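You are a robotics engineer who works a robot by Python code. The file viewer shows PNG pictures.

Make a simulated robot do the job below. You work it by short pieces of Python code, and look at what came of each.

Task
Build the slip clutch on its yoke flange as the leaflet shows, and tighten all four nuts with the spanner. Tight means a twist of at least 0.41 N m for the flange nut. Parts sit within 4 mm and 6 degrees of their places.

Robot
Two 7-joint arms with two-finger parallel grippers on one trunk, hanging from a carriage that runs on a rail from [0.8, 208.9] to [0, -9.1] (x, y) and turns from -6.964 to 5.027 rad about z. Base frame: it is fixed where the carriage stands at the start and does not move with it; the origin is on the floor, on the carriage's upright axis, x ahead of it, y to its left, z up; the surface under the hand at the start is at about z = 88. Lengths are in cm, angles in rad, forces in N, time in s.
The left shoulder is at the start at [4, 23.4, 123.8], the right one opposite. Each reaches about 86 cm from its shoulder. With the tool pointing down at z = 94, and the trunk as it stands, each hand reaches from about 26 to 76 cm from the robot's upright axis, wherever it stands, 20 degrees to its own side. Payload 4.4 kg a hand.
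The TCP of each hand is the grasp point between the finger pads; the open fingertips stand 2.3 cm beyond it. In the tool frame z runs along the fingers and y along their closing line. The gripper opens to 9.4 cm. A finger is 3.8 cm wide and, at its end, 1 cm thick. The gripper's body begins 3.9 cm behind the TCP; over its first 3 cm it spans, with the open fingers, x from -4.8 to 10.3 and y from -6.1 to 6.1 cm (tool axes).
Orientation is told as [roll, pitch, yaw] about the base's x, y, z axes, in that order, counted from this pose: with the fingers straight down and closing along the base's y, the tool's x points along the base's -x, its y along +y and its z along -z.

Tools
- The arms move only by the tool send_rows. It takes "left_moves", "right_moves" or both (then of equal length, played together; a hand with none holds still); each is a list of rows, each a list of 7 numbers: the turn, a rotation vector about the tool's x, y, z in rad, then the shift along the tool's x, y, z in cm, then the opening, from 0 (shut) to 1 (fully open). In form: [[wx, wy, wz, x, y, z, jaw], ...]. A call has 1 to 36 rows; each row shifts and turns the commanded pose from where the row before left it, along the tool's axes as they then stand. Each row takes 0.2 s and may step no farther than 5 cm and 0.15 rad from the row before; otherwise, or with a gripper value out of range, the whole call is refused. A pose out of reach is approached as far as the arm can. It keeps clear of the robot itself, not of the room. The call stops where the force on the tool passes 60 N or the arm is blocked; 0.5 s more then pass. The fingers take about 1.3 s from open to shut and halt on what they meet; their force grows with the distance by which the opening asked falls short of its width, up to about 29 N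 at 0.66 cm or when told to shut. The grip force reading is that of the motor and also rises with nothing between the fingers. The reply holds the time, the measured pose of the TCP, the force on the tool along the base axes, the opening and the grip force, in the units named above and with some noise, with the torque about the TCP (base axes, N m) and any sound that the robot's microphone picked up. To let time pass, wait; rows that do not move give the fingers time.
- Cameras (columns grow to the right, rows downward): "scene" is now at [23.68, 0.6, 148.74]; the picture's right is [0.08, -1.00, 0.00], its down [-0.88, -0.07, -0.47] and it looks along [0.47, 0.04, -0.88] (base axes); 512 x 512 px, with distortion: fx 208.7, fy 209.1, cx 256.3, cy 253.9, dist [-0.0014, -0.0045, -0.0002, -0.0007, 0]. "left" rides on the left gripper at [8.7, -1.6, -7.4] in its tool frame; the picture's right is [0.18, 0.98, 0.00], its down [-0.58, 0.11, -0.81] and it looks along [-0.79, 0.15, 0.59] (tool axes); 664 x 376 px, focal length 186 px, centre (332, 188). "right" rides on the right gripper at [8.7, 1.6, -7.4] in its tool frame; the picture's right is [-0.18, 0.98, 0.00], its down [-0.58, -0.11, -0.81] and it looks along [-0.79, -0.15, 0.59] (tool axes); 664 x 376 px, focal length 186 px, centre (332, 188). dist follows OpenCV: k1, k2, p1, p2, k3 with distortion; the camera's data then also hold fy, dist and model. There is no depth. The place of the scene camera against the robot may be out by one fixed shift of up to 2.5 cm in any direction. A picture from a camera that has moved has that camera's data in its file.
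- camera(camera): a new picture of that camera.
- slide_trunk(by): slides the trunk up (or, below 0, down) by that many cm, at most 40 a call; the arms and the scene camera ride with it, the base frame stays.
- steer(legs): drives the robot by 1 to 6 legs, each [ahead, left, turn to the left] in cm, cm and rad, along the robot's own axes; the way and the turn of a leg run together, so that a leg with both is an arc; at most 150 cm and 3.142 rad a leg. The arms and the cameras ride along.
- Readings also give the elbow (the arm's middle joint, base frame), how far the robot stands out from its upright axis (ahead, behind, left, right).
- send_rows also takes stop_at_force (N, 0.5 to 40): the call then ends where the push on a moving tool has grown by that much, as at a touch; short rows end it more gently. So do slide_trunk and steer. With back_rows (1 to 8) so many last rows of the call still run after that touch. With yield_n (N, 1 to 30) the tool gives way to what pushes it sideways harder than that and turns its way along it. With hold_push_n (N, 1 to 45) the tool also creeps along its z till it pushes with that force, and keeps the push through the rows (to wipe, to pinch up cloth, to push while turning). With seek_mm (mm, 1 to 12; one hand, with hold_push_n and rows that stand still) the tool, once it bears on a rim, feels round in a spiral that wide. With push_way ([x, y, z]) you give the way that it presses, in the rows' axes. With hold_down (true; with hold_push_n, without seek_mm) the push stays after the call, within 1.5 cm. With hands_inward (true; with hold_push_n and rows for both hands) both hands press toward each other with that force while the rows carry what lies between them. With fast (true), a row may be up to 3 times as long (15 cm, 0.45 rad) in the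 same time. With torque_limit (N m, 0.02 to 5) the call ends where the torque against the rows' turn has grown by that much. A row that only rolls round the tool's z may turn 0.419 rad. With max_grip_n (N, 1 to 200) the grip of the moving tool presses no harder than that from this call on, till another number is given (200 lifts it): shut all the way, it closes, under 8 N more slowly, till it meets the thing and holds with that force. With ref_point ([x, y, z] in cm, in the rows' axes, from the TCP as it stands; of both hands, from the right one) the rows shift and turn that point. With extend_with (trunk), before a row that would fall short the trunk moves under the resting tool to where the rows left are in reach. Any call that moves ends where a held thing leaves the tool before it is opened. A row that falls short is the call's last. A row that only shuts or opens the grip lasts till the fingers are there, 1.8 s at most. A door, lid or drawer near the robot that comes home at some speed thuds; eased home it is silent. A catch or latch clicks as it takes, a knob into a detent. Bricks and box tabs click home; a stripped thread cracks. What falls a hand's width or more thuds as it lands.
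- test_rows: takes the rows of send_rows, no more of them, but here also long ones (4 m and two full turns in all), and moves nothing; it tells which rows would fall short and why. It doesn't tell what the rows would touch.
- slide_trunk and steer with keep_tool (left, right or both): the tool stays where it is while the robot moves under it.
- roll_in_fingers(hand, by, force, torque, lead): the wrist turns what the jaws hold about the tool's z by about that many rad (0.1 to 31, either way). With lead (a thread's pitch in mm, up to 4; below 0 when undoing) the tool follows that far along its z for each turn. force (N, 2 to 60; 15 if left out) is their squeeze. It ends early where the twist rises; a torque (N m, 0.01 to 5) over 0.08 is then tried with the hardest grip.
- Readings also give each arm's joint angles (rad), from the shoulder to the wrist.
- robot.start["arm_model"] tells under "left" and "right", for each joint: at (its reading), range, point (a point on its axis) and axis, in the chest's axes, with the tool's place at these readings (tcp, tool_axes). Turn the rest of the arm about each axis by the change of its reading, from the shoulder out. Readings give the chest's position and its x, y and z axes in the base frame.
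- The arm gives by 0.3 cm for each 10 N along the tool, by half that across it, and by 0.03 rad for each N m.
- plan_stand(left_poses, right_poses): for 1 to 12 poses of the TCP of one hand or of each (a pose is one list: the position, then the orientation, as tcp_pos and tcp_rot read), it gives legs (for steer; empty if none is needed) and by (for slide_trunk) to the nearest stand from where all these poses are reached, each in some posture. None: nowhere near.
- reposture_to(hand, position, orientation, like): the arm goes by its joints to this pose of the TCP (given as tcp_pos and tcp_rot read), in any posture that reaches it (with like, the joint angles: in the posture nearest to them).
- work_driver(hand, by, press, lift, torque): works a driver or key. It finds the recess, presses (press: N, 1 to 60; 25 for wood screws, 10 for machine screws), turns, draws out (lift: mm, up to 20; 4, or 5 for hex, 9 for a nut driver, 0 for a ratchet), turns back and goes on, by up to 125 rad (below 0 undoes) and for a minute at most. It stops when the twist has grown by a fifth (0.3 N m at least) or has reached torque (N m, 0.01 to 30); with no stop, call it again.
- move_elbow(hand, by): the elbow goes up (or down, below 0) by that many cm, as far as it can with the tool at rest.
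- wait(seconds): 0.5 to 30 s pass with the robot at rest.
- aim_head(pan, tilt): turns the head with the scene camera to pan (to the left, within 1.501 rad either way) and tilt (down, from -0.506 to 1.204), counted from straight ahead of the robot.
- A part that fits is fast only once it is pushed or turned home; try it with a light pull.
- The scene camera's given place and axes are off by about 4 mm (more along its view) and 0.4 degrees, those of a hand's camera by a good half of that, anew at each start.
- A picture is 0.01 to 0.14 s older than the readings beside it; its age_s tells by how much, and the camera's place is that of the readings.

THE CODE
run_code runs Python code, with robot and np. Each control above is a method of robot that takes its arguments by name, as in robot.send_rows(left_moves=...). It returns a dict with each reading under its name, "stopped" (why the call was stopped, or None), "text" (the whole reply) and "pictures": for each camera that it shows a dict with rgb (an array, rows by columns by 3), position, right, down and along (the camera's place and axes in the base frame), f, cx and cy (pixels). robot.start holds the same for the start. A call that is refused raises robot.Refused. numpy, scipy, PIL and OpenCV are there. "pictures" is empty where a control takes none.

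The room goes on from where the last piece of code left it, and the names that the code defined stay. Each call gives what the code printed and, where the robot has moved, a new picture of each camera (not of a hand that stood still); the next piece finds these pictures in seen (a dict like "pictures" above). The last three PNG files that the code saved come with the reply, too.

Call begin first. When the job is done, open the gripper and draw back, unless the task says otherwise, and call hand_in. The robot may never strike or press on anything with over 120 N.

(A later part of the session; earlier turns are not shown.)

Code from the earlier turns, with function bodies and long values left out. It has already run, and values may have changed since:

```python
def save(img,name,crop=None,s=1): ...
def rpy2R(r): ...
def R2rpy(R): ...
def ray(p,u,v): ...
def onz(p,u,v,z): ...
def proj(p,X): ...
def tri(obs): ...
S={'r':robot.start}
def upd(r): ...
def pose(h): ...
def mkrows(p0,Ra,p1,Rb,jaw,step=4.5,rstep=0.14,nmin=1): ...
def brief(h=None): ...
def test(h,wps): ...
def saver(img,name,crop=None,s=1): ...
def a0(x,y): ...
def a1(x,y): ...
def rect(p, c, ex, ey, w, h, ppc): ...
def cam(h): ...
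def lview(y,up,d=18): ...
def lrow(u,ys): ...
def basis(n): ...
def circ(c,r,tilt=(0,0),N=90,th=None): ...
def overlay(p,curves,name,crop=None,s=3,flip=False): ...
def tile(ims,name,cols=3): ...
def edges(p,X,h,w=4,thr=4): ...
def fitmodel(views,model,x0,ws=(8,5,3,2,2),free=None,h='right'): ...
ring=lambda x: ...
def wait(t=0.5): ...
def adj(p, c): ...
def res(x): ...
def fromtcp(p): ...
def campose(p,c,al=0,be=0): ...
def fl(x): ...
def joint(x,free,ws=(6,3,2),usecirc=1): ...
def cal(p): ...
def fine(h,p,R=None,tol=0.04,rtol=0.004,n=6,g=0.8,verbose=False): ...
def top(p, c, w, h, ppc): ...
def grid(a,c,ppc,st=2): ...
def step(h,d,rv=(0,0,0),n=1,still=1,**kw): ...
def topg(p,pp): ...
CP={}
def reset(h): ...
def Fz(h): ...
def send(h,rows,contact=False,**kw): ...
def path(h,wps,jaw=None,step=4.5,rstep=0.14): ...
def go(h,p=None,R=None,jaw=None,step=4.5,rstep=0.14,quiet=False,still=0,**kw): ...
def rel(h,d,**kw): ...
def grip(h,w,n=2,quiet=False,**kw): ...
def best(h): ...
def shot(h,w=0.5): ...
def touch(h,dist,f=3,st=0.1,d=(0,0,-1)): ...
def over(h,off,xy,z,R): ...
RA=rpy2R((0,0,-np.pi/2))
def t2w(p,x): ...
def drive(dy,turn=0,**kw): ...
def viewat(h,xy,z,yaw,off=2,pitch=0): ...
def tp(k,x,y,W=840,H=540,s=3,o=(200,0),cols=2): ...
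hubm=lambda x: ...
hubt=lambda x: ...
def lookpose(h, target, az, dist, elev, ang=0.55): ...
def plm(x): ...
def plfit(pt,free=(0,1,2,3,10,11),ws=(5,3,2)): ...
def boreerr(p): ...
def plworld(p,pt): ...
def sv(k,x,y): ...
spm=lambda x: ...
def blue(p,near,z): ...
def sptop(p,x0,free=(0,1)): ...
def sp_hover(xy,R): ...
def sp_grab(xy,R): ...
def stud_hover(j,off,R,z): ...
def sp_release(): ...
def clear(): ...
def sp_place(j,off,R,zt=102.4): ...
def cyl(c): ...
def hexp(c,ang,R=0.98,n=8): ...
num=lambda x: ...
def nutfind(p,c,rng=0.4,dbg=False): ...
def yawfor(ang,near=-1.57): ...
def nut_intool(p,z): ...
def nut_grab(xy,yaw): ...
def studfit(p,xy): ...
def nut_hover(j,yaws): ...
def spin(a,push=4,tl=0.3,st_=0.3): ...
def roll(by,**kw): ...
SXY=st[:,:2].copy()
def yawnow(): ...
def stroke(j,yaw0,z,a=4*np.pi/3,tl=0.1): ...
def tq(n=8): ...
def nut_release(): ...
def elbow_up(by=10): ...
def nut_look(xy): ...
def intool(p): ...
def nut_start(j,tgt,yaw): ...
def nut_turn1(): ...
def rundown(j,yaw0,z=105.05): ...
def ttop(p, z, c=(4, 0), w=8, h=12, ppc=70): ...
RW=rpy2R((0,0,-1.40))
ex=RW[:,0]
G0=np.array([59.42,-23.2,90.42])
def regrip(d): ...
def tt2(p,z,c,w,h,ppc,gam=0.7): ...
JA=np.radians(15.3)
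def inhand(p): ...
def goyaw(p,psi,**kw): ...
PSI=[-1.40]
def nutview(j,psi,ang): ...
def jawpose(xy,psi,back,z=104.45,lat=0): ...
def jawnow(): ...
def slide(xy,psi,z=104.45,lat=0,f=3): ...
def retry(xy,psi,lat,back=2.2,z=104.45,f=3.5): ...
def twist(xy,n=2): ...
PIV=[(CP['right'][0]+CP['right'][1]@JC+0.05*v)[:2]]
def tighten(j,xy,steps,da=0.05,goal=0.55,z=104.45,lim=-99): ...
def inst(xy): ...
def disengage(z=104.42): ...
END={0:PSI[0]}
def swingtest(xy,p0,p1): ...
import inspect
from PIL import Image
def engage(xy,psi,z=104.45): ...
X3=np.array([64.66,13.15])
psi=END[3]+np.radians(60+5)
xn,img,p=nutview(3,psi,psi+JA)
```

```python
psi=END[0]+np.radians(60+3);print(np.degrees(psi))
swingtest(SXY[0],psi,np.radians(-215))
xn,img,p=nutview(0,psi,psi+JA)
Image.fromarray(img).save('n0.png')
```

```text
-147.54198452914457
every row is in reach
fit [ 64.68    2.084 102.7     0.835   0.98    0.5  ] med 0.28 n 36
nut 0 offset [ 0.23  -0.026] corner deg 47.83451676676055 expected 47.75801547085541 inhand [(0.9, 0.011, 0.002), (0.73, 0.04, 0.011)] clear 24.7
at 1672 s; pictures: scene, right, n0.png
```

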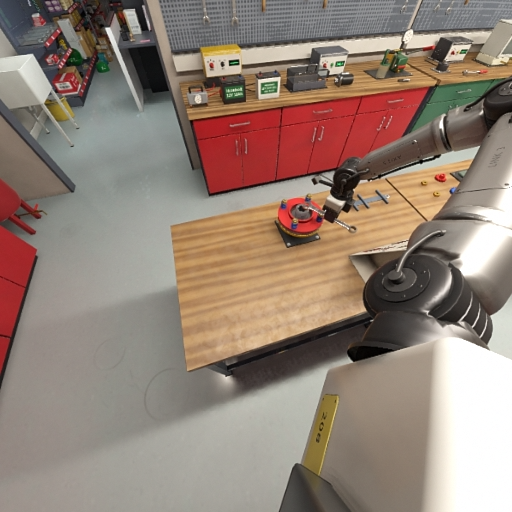

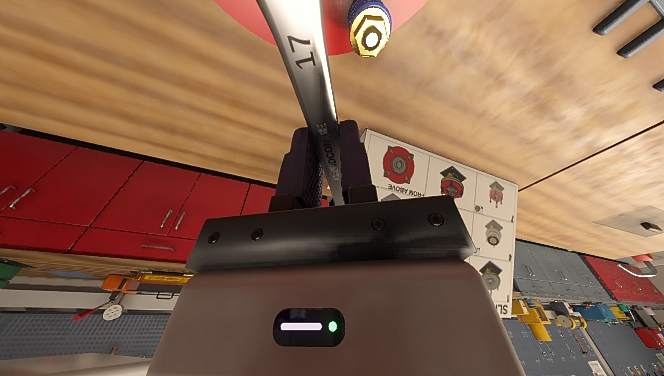

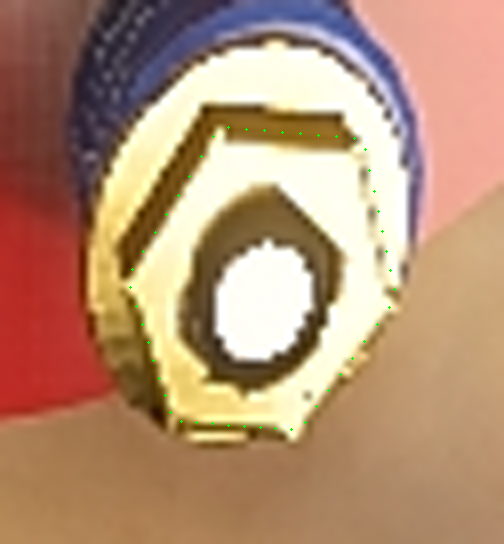

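```python
X0=np.array([64.62,2.12])
ok=engage(X0,psi);print(ok,PIV[0])
if ok:
    tighten(0,X0,26,da=0.025,z=104.45,lim=np.radians(-215),goal=0.66);print(S['r']['right_joint angles'],pose('right')[0],PIV[0],jawnow())
```

```text
stopped True short -0.19 lat 0.01 jaw bottom z 102.25 F along -2.0 lat -0.3 z 0.1 T [-0.04, -0.02, -0.09] [(0.9, 0.011, -0.002), (0.75, 0.037, 0.011)]
True [64.734  2.261]
psi -149.0 meas -148.9 first 0.02 twist 0.01  Tz 0.03 along -2.1 lat 0.7 z 0.4
psi -150.4 meas -150.3 first 0.14 twist -0.00  Tz -0.03 along -3.5 lat 0.6 z 1.1
psi -151.8 meas -151.4 first 0.65 twist 0.40  Tz 0.03 along -3.2 lat -3.0 z -0.1
psi -153.3 meas -153.0 first 0.37 twist 0.41  Tz 0.14 along -2.6 lat -2.1 z 0.8
psi -154.7 meas -154.4 first 0.63 twist 0.39  Tz 0.11 along -1.6 lat -2.4 z 0.2
psi -156.1 meas -156.1 first 0.49 twist 0.44  Tz 0.04 along -2.8 lat -3.3 z 0.2
psi -157.6 meas -157.5 first 0.71 twist 0.46  Tz 0.15 along -3.7 lat -2.2 z 0.4
psi -159.0 meas -158.8 first 0.71 twist 0.44  Tz 0.11 along -3.6 lat -2.4 z 1.0
psi -160.4 meas -160.4 first 0.66 twist 0.40  Tz -0.01 along -1.6 lat -3.7 z -2.3
psi -161.9 meas -161.8 first 0.57 twist 0.51  Tz 0.03 along -2.4 lat -4.2 z 0.4
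psi -163.3 meas -163.1 first 0.60 twist 0.47  Tz 0.07 along -2.6 lat -3.4 z 0.0
psi -164.7 meas -164.6 first 0.70 twist 0.42  Tz 0.10 along -4.4 lat -2.2 z 1.0
psi -166.2 meas -165.7 first 0.65 twist 0.72  Tz 0.30 along -2.6 lat -3.6 z -0.1
[(0.89, 0.007, -0.031), (0.5, 0.028, 0.009)] 19.8
[0.576, 2.021, -1.609, 1.955, -1.491, 0.546, 0.426] [ 54.7   -0.67 104.41] [64.681  2.276] [ 64.591   2.136 102.098]
at 1705 s; pictures: scene, right
```

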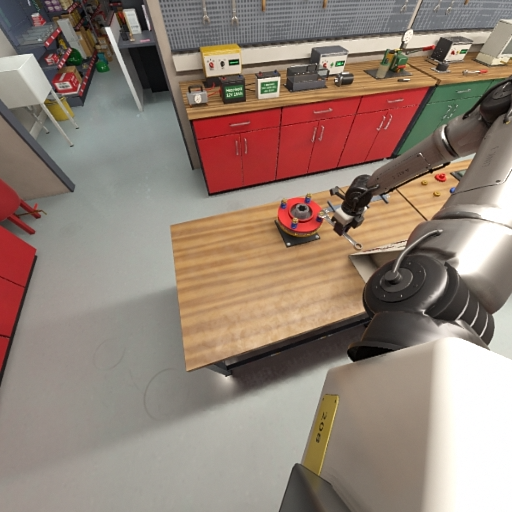

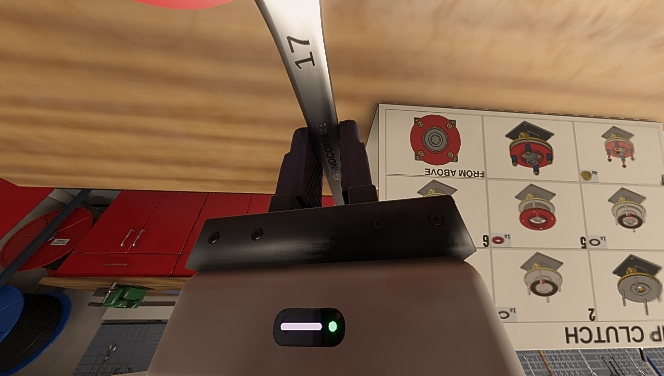

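```python
tw=[twist(X0)[0] for i in range(3)];print(tw)
if min(tw)>0.62:
    END[0]=PSI[0]
    psi=PSI[0]+0.02
    goyaw(jawpose(PIV[0],psi,0,104.45),psi,step=0.2,contact=True);print(twist(X0))
    disengage(104.45)
    swingtest(SXY[1],np.radians(-19.1),np.radians(-141))
    swingtest(SXY[1],np.radians(-79.1),np.radians(-141))
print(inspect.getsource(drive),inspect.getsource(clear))
```

```text
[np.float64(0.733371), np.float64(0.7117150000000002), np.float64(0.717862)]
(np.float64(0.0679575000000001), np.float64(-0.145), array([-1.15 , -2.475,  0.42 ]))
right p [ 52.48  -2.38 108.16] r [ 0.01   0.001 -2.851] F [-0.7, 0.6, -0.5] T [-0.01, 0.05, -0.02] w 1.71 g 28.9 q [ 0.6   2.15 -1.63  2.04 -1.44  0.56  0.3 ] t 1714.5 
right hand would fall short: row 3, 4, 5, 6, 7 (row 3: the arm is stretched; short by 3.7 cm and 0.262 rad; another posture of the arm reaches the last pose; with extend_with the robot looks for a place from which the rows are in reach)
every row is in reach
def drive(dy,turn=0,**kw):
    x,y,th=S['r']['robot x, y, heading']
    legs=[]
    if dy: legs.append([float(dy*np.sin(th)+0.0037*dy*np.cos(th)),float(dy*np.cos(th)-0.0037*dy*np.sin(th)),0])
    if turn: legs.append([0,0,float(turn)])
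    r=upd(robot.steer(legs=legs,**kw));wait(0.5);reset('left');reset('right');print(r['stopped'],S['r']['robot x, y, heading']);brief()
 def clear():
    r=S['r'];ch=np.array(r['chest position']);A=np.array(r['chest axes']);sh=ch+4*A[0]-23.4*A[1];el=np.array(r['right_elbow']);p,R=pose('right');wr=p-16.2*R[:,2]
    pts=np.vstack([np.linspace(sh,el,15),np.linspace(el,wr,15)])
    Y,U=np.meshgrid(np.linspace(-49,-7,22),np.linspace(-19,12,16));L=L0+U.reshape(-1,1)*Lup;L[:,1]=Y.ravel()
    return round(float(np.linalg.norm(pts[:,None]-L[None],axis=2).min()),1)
at 1715 s; pictures: scene, right
```

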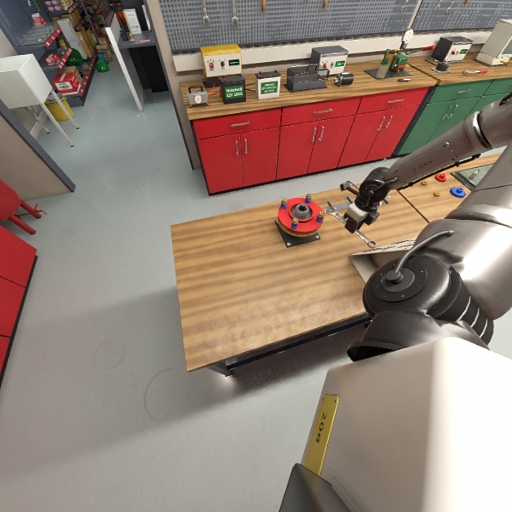

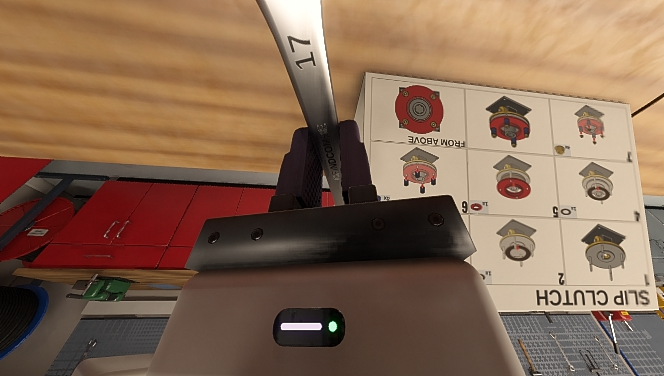

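```python
a=seen['scene']['rgb'][190:310,310:430]
r=goyaw(np.array([56,2.5,108.6]),PSI[0],stop_at_force=5);print(r['stopped'])
r=goyaw(np.array([72,2.5,108.6]),PSI[0]);print(clear())
psi=np.radians(-79.1)
xn,img,p=nutview(1,psi,psi+JA)
Image.fromarray(img).save('n1.png')
Image.fromarray(a).resize((720,720),Image.BICUBIC).save('z.png')
```

```text
None
26.9
fit [ 75.569   2.197 102.7     1.016   0.98    0.5  ] med 0.27 n 40
nut 1 offset [0.049 0.097] corner deg 58.192382527684565 expected 56.20000000000001 inhand [(0.76, 0.009, -0.003), (0.67, 0.039, 0.011)] clear 25.7
at 1723 s; pictures: scene, right, n1.png, z.png
```

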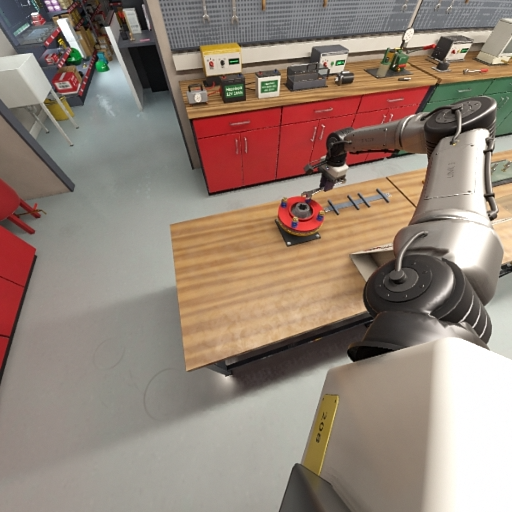

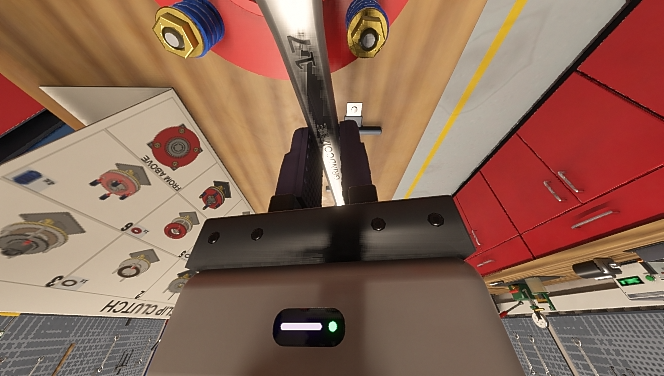

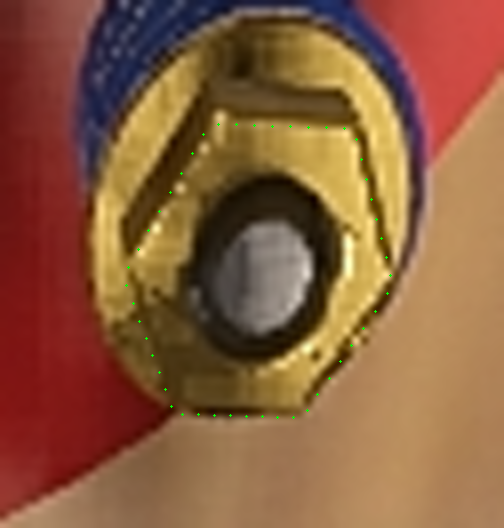

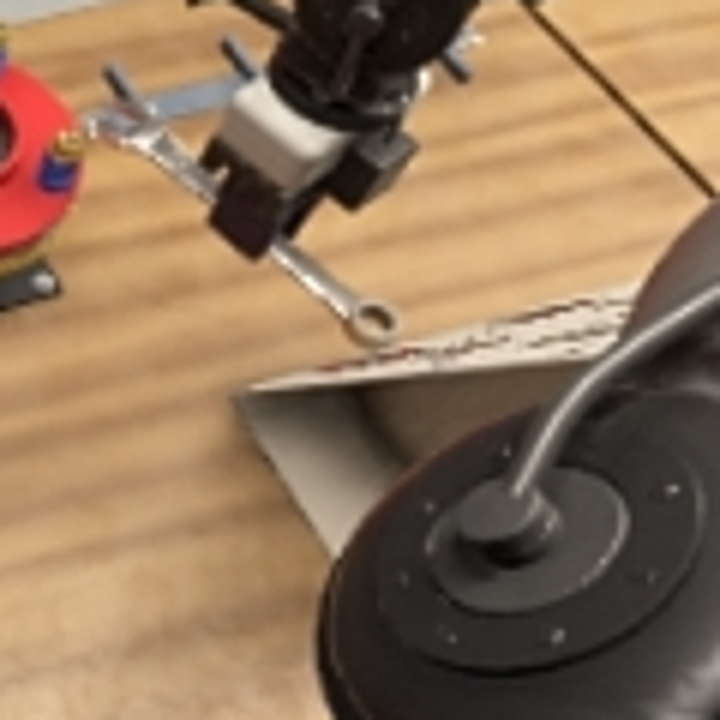

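```python
X1=xn[:2].copy();psi=np.radians(-78.0)
ok=engage(X1,psi);print(ok,PIV[0])
if ok:
    tighten(1,X1,23,da=0.05,z=104.45,lim=np.radians(-142),goal=0.42);print(S['r']['right_joint angles'],pose('right')[0],PIV[0],jawnow())
```

```text
stopped True short -0.19 lat 0.05 jaw bottom z 102.02 F along -0.7 lat -0.4 z -0.3 T [-0.01, -0.05, -0.09] [(0.76, 0.005, 0.001), (0.7, 0.032, 0.011)]
True [75.434  2.344]
psi -80.9 meas -81.0 first 0.07 twist 0.03  Tz -0.24 along -1.5 lat -2.4 z -1.5
psi -83.7 meas -83.7 first 0.09 twist 0.06  Tz -0.03 along -0.3 lat -0.8 z -1.8
psi -86.6 meas -86.6 first 0.03 twist 0.03  Tz -0.07 along -1.5 lat -0.6 z -0.8
psi -89.5 meas -89.6 first 0.13 twist 0.04  Tz -0.15 along -1.4 lat -1.6 z -2.1
psi -92.3 meas -92.7 first 0.04 twist 0.06  Tz -0.21 along -0.7 lat -2.6 z -1.2
psi -95.2 meas -95.6 first 0.13 twist 0.09  Tz -0.33 along -2.3 lat -3.7 z -0.5
psi -98.1 meas -98.4 first 0.12 twist 0.09  Tz -0.22 along -2.0 lat -2.7 z -0.9
psi -100.9 meas -101.2 first 0.24 twist 0.15  Tz -0.22 along -3.5 lat -2.9 z -0.3
psi -103.8 meas -103.9 first 0.12 twist 0.09  Tz -0.22 along -1.9 lat -2.8 z -0.6
psi -106.6 meas -107.1 first 0.22 twist 0.09  Tz -0.22 along -1.5 lat -2.9 z -1.2
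psi -109.5 meas -110.0 first 0.26 twist 0.14  Tz -0.20 along -0.9 lat -3.2 z -0.6
psi -112.4 meas -113.1 first 0.20 twist 0.13  Tz -0.42 along -1.8 lat -5.1 z -1.6
psi -115.2 meas -115.6 first 0.31 twist 0.15  Tz -0.25 along -1.1 lat -3.9 z -0.5
psi -118.1 meas -118.7 first 0.31 twist 0.13  Tz -0.29 along -0.9 lat -4.1 z -0.2
psi -121.0 meas -121.4 first 0.20 twist 0.02  Tz -0.26 along 0.9 lat -3.0 z -0.9
psi -123.8 meas -124.1 first 0.26 twist 0.12  Tz -0.25 along -0.2 lat -3.7 z -1.9
psi -126.7 meas -127.0 first 0.28 twist 0.18  Tz -0.23 along -0.8 lat -4.0 z 0.8
psi -129.6 meas -129.9 first 0.21 twist 0.15  Tz -0.23 along -1.9 lat -3.3 z 0.0
psi -132.4 meas -132.8 first 0.20 twist 0.16  Tz -0.27 along -1.6 lat -3.9 z -0.2
psi -135.3 meas -135.6 first 0.21 twist 0.15  Tz -0.11 along -1.8 lat -2.2 z 0.3
psi -138.2 meas -138.3 first 0.27 twist 0.21  Tz -0.17 along -4.0 lat -2.9 z 2.0
psi -141.0 meas -141.3 first 0.28 twist 0.23  Tz -0.30 along -3.0 lat -4.7 z -0.4
end of swing
[(0.85, 0.013, 0.002), (0.73, 0.045, 0.013)] 26.8
[0.358, 1.836, -1.312, 1.433, -1.023, 0.737, -0.49] [ 67.88  -4.46 104.69] [75.665  2.37 ] [ 75.71    2.186 102.328]
at 1775 s; pictures: scene, right
```

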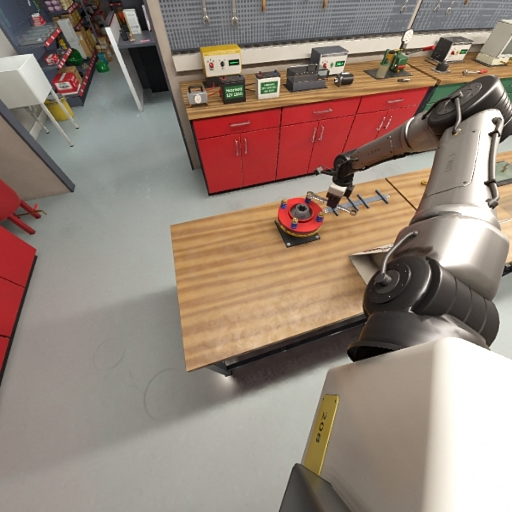

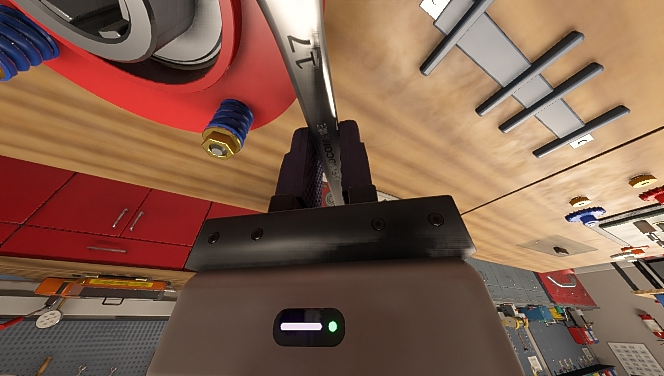

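```python
END[1]=PSI[0]
disengage(104.45)
psi=END[1]+np.radians(60+3);print(np.degrees(psi))
xn,img,p=nutview(1,psi,psi+JA)
Image.fromarray(img).save('n1.png')
```

```text
right p [ 66.49  -6.87 108.32] r [-0.005 -0.003 -2.428] F [0.2, 0.2, -1.3] T [0.01, 0.02, -0.03] w 1.71 g 29.7 q [ 0.43  1.94 -1.39  1.48 -0.96  0.76 -0.61] t 1780.6 
-78.0253574643905
fit [ 75.586   2.162 102.7     0.939   0.98    0.5  ] med 0.36 n 38
nut 1 offset [0.066 0.062] corner deg 53.7887590930081 expected 57.27464253560951 inhand [(0.73, 0.015, 0.003), (0.65, 0.044, 0.012)] clear 27.0
at 1784 s; pictures: scene, right, n1.png
```

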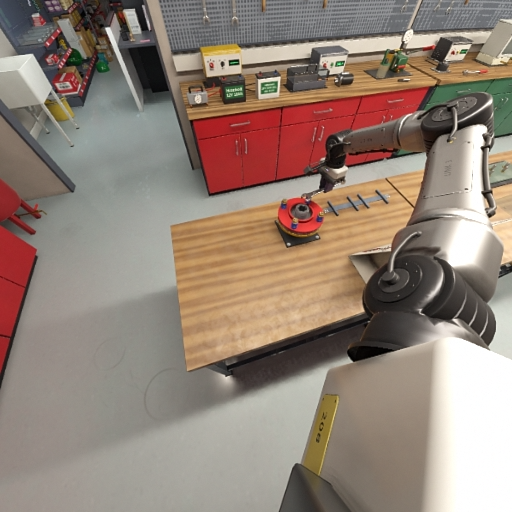

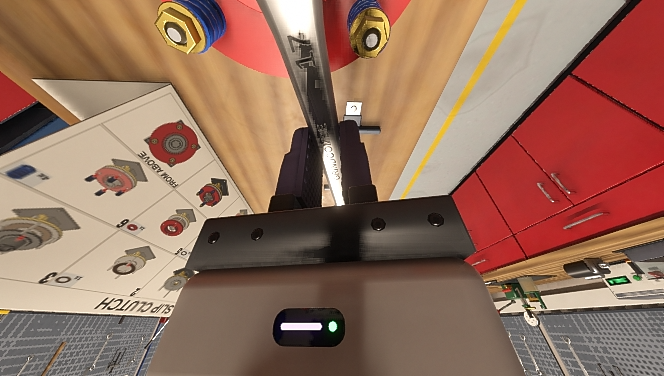

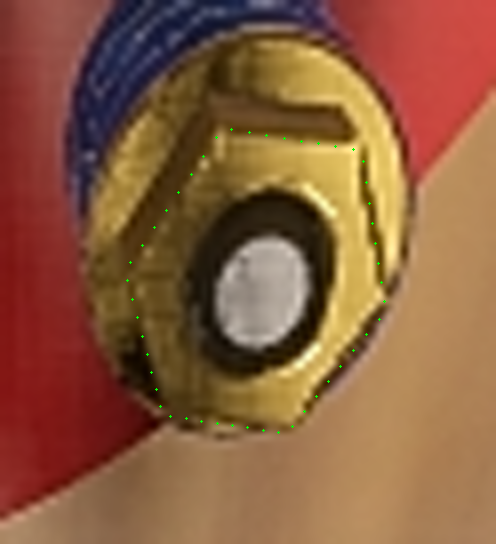

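```python
X1=np.array([75.55,2.2]);psi=np.radians(-80.3)
ok=engage(X1,psi);print(ok,PIV[0])
if ok:
    tighten(1,X1,23,da=0.05,z=104.42,lim=np.radians(-144),goal=0.6);print(S['r']['right_joint angles'],pose('right')[0],PIV[0],jawnow())
```

```text
stopped True short 1.78 lat 0.03 jaw bottom z 102.08 F along -1.9 lat -2.0 z -0.3 T [-0.1, -0.04, -0.26] [(0.81, 0.011, 0.002), (0.69, 0.042, 0.012)]
stopped True short 1.53 lat -0.14 jaw bottom z 102.27 F along -1.9 lat -2.1 z 0.2 T [-0.07, -0.05, -0.28] [(0.79, 0.011, 0.005), (0.67, 0.042, 0.014)]
stopped False short -0.16 lat 0.00 jaw bottom z 102.24 F along -3.2 lat 0.1 z 0.2 T [-0.01, -0.01, -0.05] [(0.81, 0.012, 0.001), (0.69, 0.041, 0.011)]
nudge True -0.23875988106847085
True [75.479  2.345]
psi -83.2 meas -83.4 first 0.26 twist 0.24  Tz 0.02 along -3.1 lat -1.5 z 1.7
psi -86.0 meas -86.3 first 0.38 twist 0.27  Tz -0.10 along -5.3 lat -2.4 z -1.0
psi -88.9 meas -89.3 first 0.31 twist 0.23  Tz -0.06 along -3.5 lat -2.1 z -0.7
psi -91.8 meas -92.0 first 0.38 twist 0.23  Tz 0.03 along -1.1 lat -1.8 z -0.3
psi -94.6 meas -95.0 first 0.38 twist 0.27  Tz -0.07 along -1.9 lat -2.9 z -0.3
psi -97.5 meas -97.9 first 0.27 twist 0.32  Tz -0.06 along -0.5 lat -3.7 z -0.6
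psi -100.4 meas -100.7 first 0.37 twist 0.29  Tz -0.03 along -0.8 lat -3.0 z 0.2
psi -103.2 meas -103.6 first 0.37 twist 0.06  Tz -0.16 along 0.5 lat -2.2 z -0.5
psi -106.1 meas -106.3 first 0.46 twist 0.31  Tz -0.12 along -3.1 lat -3.5 z -0.3
psi -108.9 meas -109.5 first 0.39 twist 0.32  Tz -0.13 along -2.3 lat -3.9 z -1.2
psi -111.8 meas -112.1 first 0.51 twist 0.36  Tz -0.11 along -1.6 lat -4.3 z 0.2
psi -114.7 meas -115.1 first 0.45 twist 0.34  Tz -0.23 along -3.6 lat -4.9 z -1.5
psi -117.5 meas -118.1 first 0.51 twist 0.36  Tz -0.21 along -2.9 lat -5.1 z -1.7
psi -120.4 meas -121.2 first 0.46 twist 0.33  Tz -0.35 along -2.1 lat -6.4 z -0.9
psi -123.3 meas -123.7 first 0.53 twist 0.33  Tz -0.28 along -0.1 lat -6.1 z -3.0
psi -126.1 meas -126.5 first 0.41 twist 0.40  Tz -0.21 along -3.8 lat -5.2 z -1.2
psi -129.0 meas -129.3 first 0.48 twist 0.29  Tz 0.01 along -3.5 lat -2.0 z 2.0
psi -131.9 meas -132.1 first 0.49 twist 0.35  Tz -0.02 along -3.2 lat -3.0 z 1.7
psi -134.7 meas -135.2 first 0.52 twist 0.40  Tz -0.21 along -1.2 lat -5.9 z -1.1
psi -137.6 meas -138.0 first 0.59 twist 0.38  Tz -0.06 along -1.4 lat -4.0 z 1.3
psi -140.5 meas -140.9 first 0.57 twist 0.39  Tz -0.12 along -0.1 lat -5.2 z -0.6
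psi -143.3 meas -143.5 first 0.42 twist 0.34  Tz -0.08 along -2.3 lat -3.8 z -0.7
end of swing
[(0.87, 0.006, -0.006), (0.72, 0.042, 0.011)] 27.1
[0.225, 1.848, -1.237, 1.445, -0.96, 0.686, -0.478] [ 67.71  -4.34 104.43] [75.59   2.398] [ 75.803   2.002 102.118]
at 1846 s; pictures: scene, right
```

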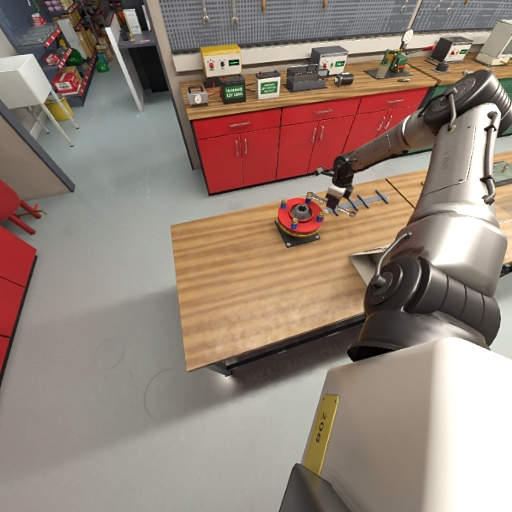

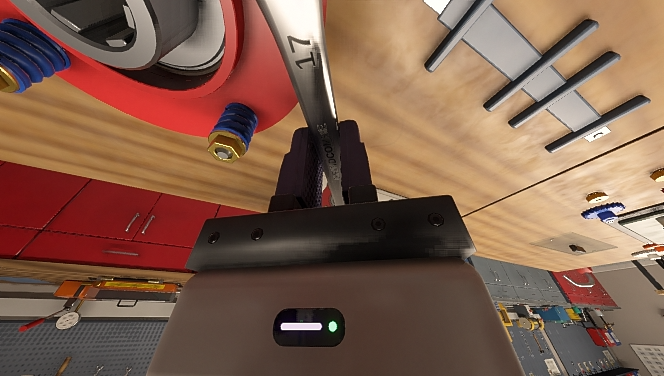

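```python
END[1]=PSI[0]
disengage(104.45)
psi=END[1]+np.radians(60+1.5);print(np.degrees(psi))
xn,img,p=nutview(1,psi,psi+JA)
Image.fromarray(img).save('n1.png')
```

```text
right p [ 65.9   -6.37 108.23] r [-0.001  0.    -2.474] F [-0.8, -0.3, -2.1] T [-0.06, -0.02, 0.0] w 1.71 g 29.1 q [ 0.27  1.96 -1.32  1.51 -0.86  0.69 -0.6 ] t 1851.4 
-81.82535746439048
fit [ 75.565   2.271 102.7     1.081   0.98    0.5  ] med 0.33 n 31
nut 1 offset [0.045 0.171] corner deg 1.9269341567347382 expected 53.47464253560953 inhand [(0.75, 0.01, 0.006), (0.73, 0.047, 0.013)] clear 27.7
at 1855 s; pictures: scene, right, n1.png
```

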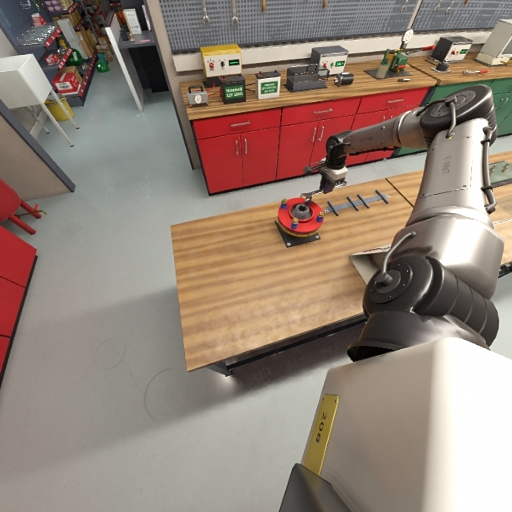

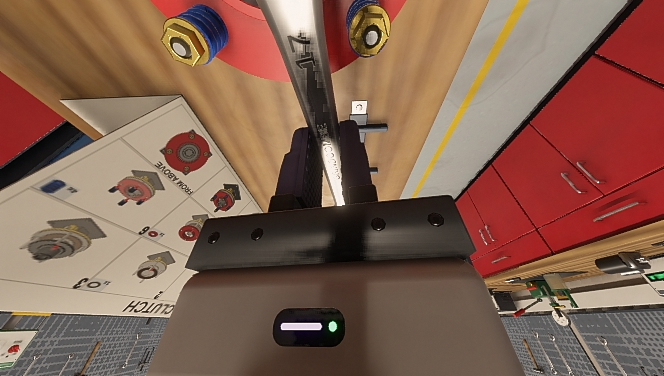

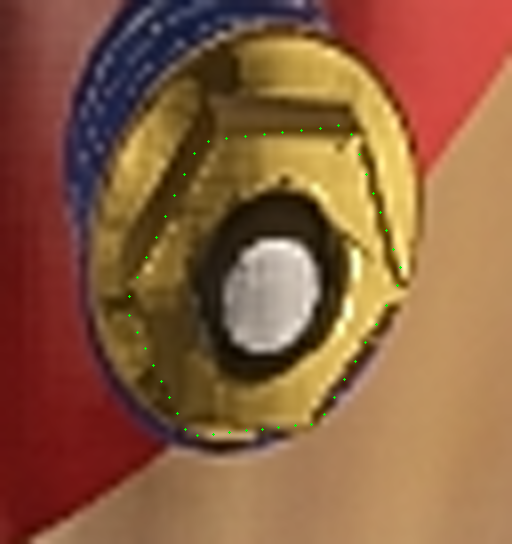

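```python
ims=[]
for a0 in (52,56):
    x=xn.copy();x[3]=np.radians(a0)
    x=fitmodel([dict(p,h='none')],lambda x:num(x)[:1],x,ws=(1.5,1.0),free=[0,1,3]);print(x[:2],np.degrees(x[3]))
    ims.append(overlay(p,num(x)[:1],None,None,8))
x=xn.copy();x[3]=np.radians(56);ims.append(overlay(p,num(x)[:1],None,None,8))
h=min(i.shape[0] for i in ims)
Image.fromarray(np.hstack([i[:h] for i in ims])).save('n1.png')
```

```text
fit [ 75.564   2.278 102.7     0.854   0.98    0.5  ] med 0.19 n 25
[75.564  2.278] 48.90216238216324
fit [ 75.598   2.254 102.7     0.994   0.98    0.5  ] med 0.11 n 27
[75.598  2.254] 56.94074302547176
at 1855 s; pictures: n1.png
```

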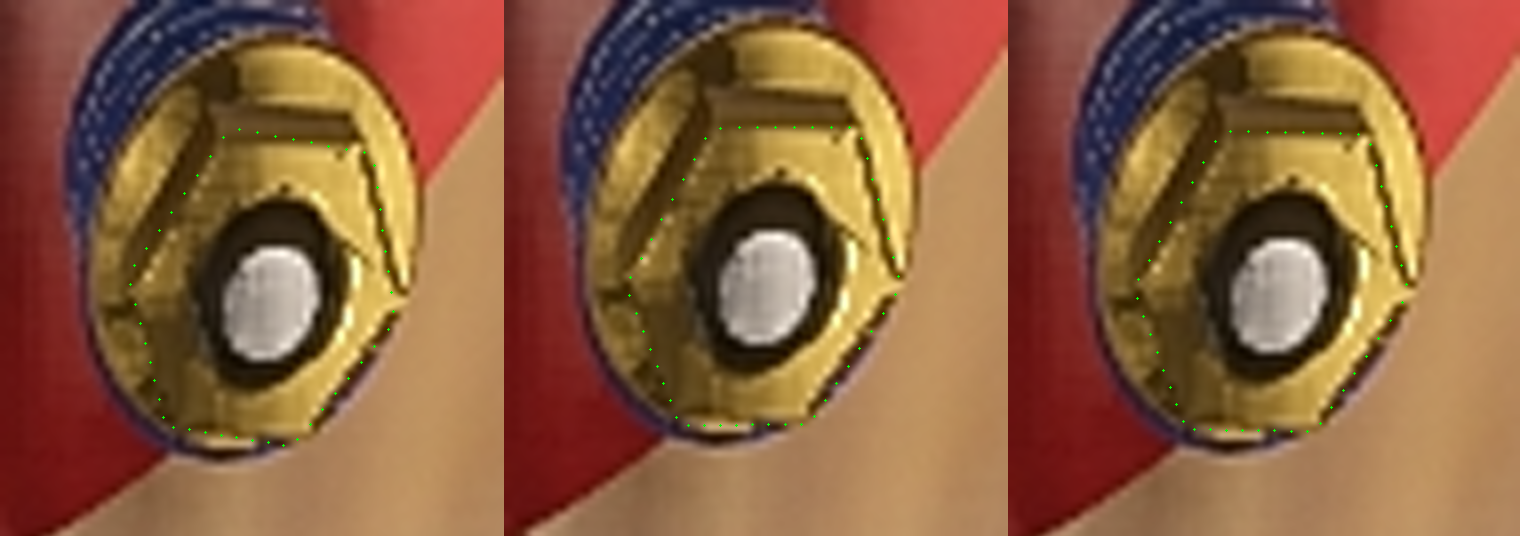

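```python
X1=np.array([75.6,2.24]);psi=np.radians(-79.3)
ok=engage(X1,psi);print(ok,PIV[0])
if ok:
    tighten(1,X1,44,da=0.025,z=104.42,lim=np.radians(-144),goal=0.66);print(S['r']['right_joint angles'],pose('right')[0],PIV[0],jawnow())
    print([twist(X1)[0] for i in range(3)])
```

```text
stopped True short -0.08 lat 0.04 jaw bottom z 102.12 F along -0.5 lat -0.8 z -0.3 T [-0.06, -0.02, -0.09] [(0.81, 0.007, -0.0), (0.65, 0.039, 0.013)]
True [75.542  2.295]
psi -80.7 meas -80.8 first 0.01 twist 0.01  Tz -0.26 along -2.3 lat -2.2 z -0.7
psi -82.2 meas -82.2 first 0.01 twist 0.03  Tz -0.06 along -2.8 lat -0.1 z 0.3
psi -83.6 meas -83.2 first 0.51 twist 0.44  Tz 0.05 along -2.6 lat -3.3 z -0.5
psi -85.0 meas -84.9 first 0.52 twist 0.42  Tz 0.05 along -2.6 lat -3.1 z -1.5
psi -86.5 meas -86.5 first 0.66 twist 0.42  Tz -0.11 along -3.7 lat -4.5 z -2.7
psi -87.9 meas -87.4 first 0.55 twist 0.44  Tz 0.04 along -3.4 lat -3.2 z -0.8
psi -89.3 meas -89.0 first 0.39 twist 0.41  Tz 0.11 along -4.2 lat -2.1 z -0.6
psi -90.8 meas -90.8 first 0.55 twist 0.47  Tz 0.00 along -3.4 lat -3.9 z -1.2
psi -92.2 meas -92.1 first 0.59 twist 0.47  Tz -0.06 along -3.6 lat -4.4 z -1.2
psi -93.6 meas -93.7 first 0.50 twist 0.34  Tz -0.06 along -1.9 lat -3.6 z -0.5
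psi -95.1 meas -95.0 first 0.53 twist 0.48  Tz -0.08 along -3.2 lat -4.9 z -0.4
psi -96.5 meas -96.7 first 0.62 twist 0.47  Tz 0.06 along -1.9 lat -3.6 z -0.6
psi -97.9 meas -97.8 first 0.59 twist 0.48  Tz -0.02 along -2.1 lat -4.5 z 0.9
psi -99.4 meas -99.4 first 0.71 twist 0.49  Tz 0.03 along -2.9 lat -4.0 z 0.9
psi -100.8 meas -101.0 first 0.63 twist 0.44  Tz -0.10 along -4.7 lat -4.2 z 0.4
psi -102.2 meas -102.2 first 0.68 twist 0.46  Tz -0.06 along -2.1 lat -4.7 z -1.2
psi -103.7 meas -103.6 first 0.57 twist 0.43  Tz -0.05 along -1.8 lat -4.4 z 0.2
psi -105.1 meas -105.3 first 0.62 twist 0.50  Tz -0.17 along -2.0 lat -6.4 z -0.9
psi -106.5 meas -106.5 first 0.68 twist 0.50  Tz -0.03 along -3.8 lat -4.5 z 0.6
psi -107.9 meas -107.9 first 0.55 twist 0.43  Tz -0.03 along -3.2 lat -3.9 z 0.4
psi -109.4 meas -109.5 first 0.64 twist 0.39  Tz -0.22 along -3.5 lat -5.4 z -1.2
psi -110.8 meas -110.9 first 0.57 twist 0.47  Tz -0.05 along -3.2 lat -4.4 z -0.4
psi -112.2 meas -112.2 first 0.75 twist 0.45  Tz -0.06 along -2.5 lat -4.5 z -0.3
psi -113.7 meas -113.9 first 0.66 twist 0.45  Tz -0.19 along -2.3 lat -5.9 z -0.6
psi -115.1 meas -115.0 first 0.62 twist 0.51  Tz -0.05 along -0.1 lat -5.7 z 0.4
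psi -116.5 meas -116.7 first 0.64 twist 0.46  Tz -0.20 along -1.8 lat -6.2 z -0.9
psi -118.0 meas -118.0 first 0.64 twist 0.48  Tz -0.06 along -1.8 lat -5.1 z -0.2
psi -119.4 meas -119.7 first 0.76 twist 0.45  Tz -0.23 along -2.1 lat -6.3 z -1.3
psi -120.8 meas -121.1 first 0.68 twist 0.47  Tz -0.23 along -1.4 lat -6.8 z -1.1
psi -122.3 meas -121.8 first 1.39 twist 1.29  Tz 0.22 along -2.9 lat -10.1 z -1.9
[(0.8, 0.017, -0.02), (0.78, 0.035, 0.008)] 27.7
[0.18, 1.791, -1.182, 1.271, -0.881, 0.761, -0.981] [ 70.64  -6.67 104.56] [75.598  2.263] [ 75.816   2.205 102.216]
[np.float64(1.2734894999999997), np.float64(1.2992809999999997), np.float64(1.3355239999999995)]
at 1918 s; pictures: scene, right
```

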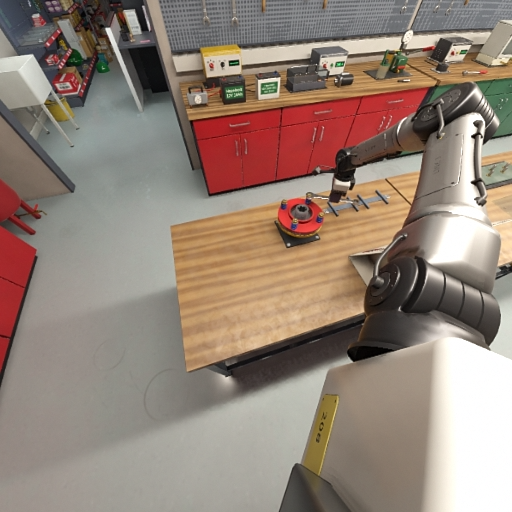

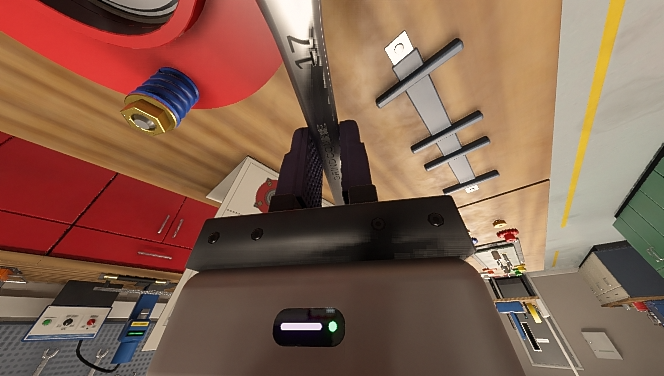

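```python
END[1]=PSI[0]
psi=PSI[0]+0.025
goyaw(jawpose(PIV[0],psi,0,104.45),psi,step=0.2,contact=True);print(twist(X1))
disengage(104.45)
goyaw(CP['right'][0]+[0,0,3.5],PSI[0])
goyaw(np.array([76,2,112]),-1.40+0.193);brief();print(clear())
print(G0 if 'G0' in globals() else None, RW, RA, ex)
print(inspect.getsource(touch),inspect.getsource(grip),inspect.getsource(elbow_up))
```

```text
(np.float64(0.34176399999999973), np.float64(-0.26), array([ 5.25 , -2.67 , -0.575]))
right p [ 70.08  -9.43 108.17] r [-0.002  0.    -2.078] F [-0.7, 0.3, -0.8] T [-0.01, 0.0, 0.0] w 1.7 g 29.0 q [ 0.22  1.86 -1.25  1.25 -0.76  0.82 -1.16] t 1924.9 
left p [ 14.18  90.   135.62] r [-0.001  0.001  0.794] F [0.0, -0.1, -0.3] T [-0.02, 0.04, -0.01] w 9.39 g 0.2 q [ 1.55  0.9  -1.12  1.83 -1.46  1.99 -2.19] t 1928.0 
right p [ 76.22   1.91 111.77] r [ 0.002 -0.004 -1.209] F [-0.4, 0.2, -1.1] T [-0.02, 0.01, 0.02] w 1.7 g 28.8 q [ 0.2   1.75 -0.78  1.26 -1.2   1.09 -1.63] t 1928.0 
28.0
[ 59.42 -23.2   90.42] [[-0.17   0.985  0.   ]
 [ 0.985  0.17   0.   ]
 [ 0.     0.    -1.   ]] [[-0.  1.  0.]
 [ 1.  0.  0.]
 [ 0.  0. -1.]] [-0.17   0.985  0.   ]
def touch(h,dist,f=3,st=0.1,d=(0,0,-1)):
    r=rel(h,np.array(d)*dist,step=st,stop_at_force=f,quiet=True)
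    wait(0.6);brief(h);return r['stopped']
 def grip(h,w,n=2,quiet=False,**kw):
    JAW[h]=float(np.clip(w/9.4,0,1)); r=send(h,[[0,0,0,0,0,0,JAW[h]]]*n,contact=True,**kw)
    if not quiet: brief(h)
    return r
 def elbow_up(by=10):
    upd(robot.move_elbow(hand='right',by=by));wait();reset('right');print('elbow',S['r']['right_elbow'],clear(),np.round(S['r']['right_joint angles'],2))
at 1928 s; pictures: scene, right
```

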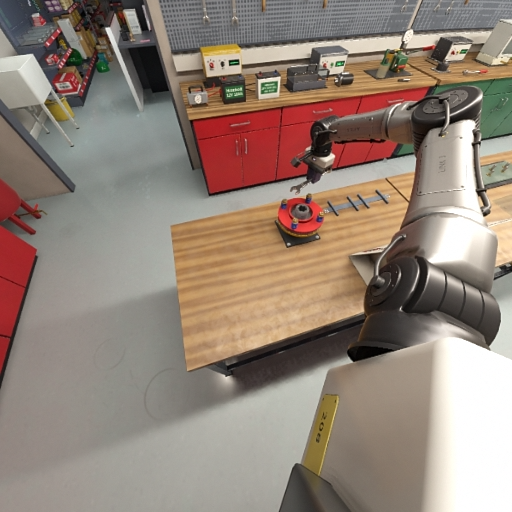

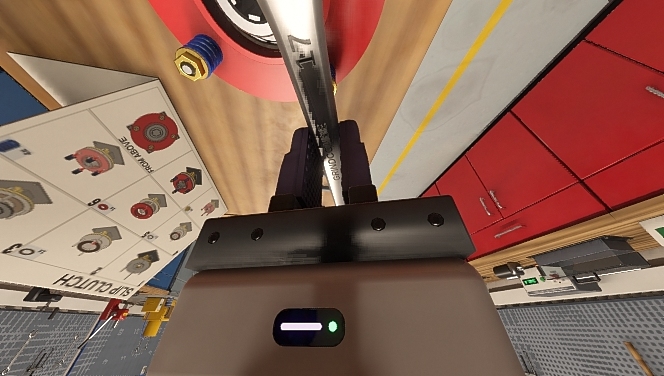

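```python
drive(-12.2,-0.193);PSI[0]=yawnow();print(PSI,clear(),S['r']['right_elbow'])
test('right',[((60.1,-27.8,100),(0,0,-1.40)),((60.1,-27.8,90.2),(0,0,-1.40))])
```

```text
None [0.0, 22.52, 0.591]
left p [ 24.89  73.7  135.57] r [0.001 0.    0.593] F [-0.2, -0.6, -0.3] T [-0.04, 0.0, 0.03] w 9.39 g 0.1 q [ 1.55  0.9  -1.12  1.83 -1.46  1.99 -2.19] t 1930.9 
right p [ 67.94 -24.96 111.92] r [ 0.    -0.001 -1.412] F [1.4, 0.7, -2.1] T [-0.02, 0.01, 0.02] w 1.7 g 28.4 q [ 0.2   1.75 -0.78  1.26 -1.19  1.09 -1.63] t 1930.9 
[np.float64(-1.412)] 25.7 [38.53, -24.98, 142.15]
every row is in reach
at 1931 s; pictures: scene, right, left
```

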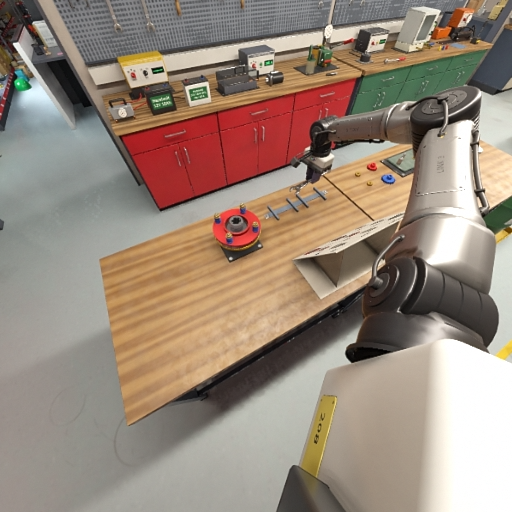

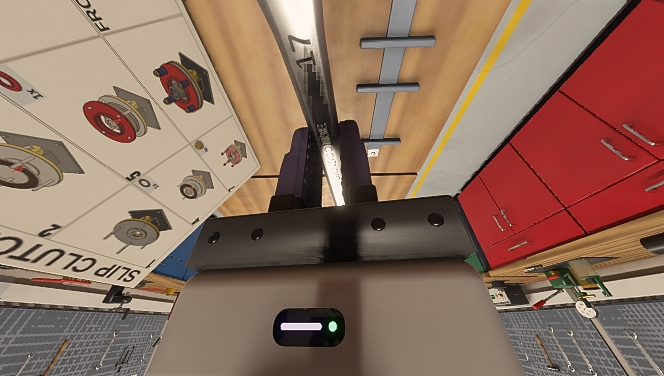

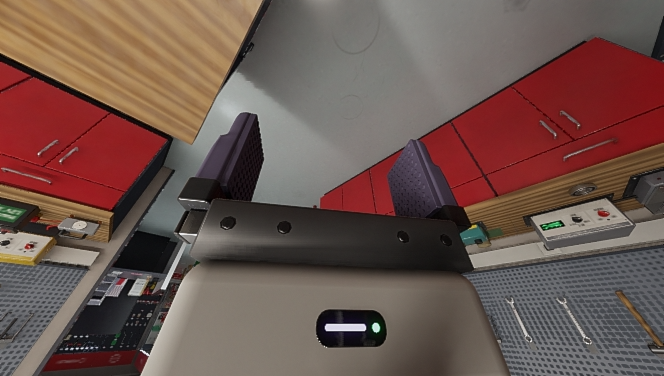

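```python
goyaw(np.array([60.1,-27.8,110]),-1.40);print(clear())
for z in (104,98,93):
    r=goyaw(np.array([60.1,-27.8,z]),-1.40,step=1.5,stop_at_force=5);print(z,r['stopped'],clear(),S['r']['right_elbow'])
    if r['stopped'] or clear()<13: break
brief('right')
```

```text
24.3
104 None 20.7 [36.93, -25.61, 143.12]
98 None 17.4 [38.34, -25.28, 138.33]
93 None 14.4 [38.84, -24.96, 133.3]
right p [ 60.23 -27.74  92.88] r [-0.003  0.001 -1.405] F [0.5, 0.3, -1.4] T [-0.03, -0.01, 0.01] w 1.7 g 29.3 q [ 0.19  1.54 -1.18  1.18 -1.09  0.67 -1.75] t 1940.2
at 1940 s; pictures: scene, right
```

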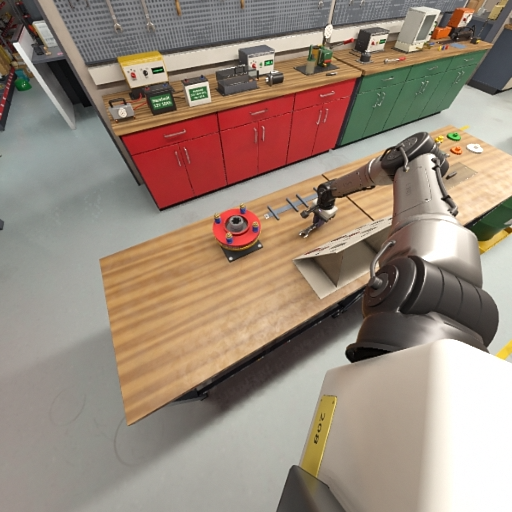

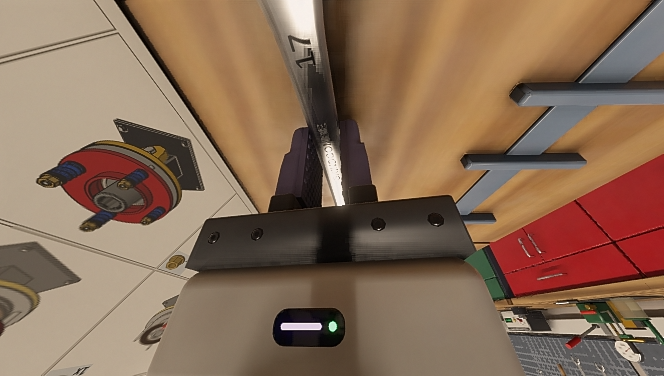

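```python
rel('right',(0,0,-1.5),step=0.5,stop_at_force=4,quiet=True)
print(touch('right',1.5,f=3,st=0.08),clear())
```

```text
right p [ 60.28 -27.83  90.29] r [-0.002  0.004 -1.4  ] F [0.0, -0.2, 0.2] T [0.12, 0.04, 0.0] w 1.7 g 29.1 q [ 0.19  1.48 -1.17  1.1  -1.08  0.68 -1.79] t 1944.6 STOP stopped in row 15 (right hand): the force on the tool changed by as much as was asked; the commanded pose now lies on the row's line, as far along as the tool got
right p [ 60.29 -27.82  90.29] r [-0.002  0.004 -1.4  ] F [0.4, -0.3, 0.1] T [0.09, 0.01, 0.02] w 1.7 g 28.2 q [ 0.19  1.48 -1.17  1.11 -1.08  0.68 -1.78] t 1945.2 
stopped in row 15 (right hand): the force on the tool changed by as much as was asked; the commanded pose now lies on the row's line, as far along as the tool got 13.0
at 1945 s; pictures: scene, right
```

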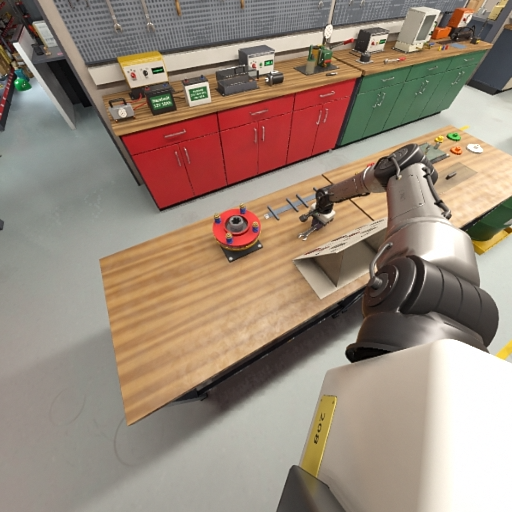

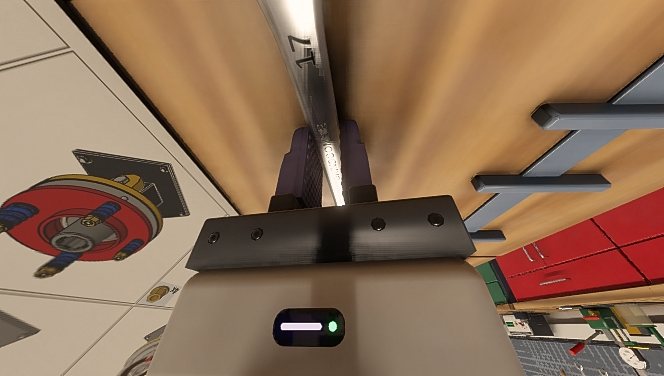

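```python
grip('right',3.2,n=3)
r=rel('right',(0,0,3),step=0.6,quiet=True);brief('right')
r=goyaw(np.array([61,-27.8,112]),-1.40,step=2.5);print(clear());brief('right')
```

```text
right p [ 60.29 -27.82  90.29] r [-0.001  0.003 -1.393] F [0.2, 0.0, 0.4] T [0.05, -0.03, -0.01] w 3.21 g 0.0 q [ 0.19  1.48 -1.17  1.11 -1.08  0.68 -1.79] t 1946.4 
right p [ 60.36 -27.79  93.37] r [-0.001  0.003 -1.393] F [0.2, -0.4, 0.2] T [0.02, -0.03, 0.02] w 3.21 g 0.0 q [ 0.18  1.55 -1.17  1.19 -1.08  0.68 -1.77] t 1947.8 
26.0
right p [ 61.02 -28.   112.  ] r [-0.003  0.    -1.397] F [0.1, 0.8, -0.1] T [0.02, -0.02, -0.03] w 3.21 g 0.1 q [ 0.24  1.94 -1.1   1.46 -0.97  0.86 -1.74] t 1949.8
at 1950 s; pictures: scene, right
```

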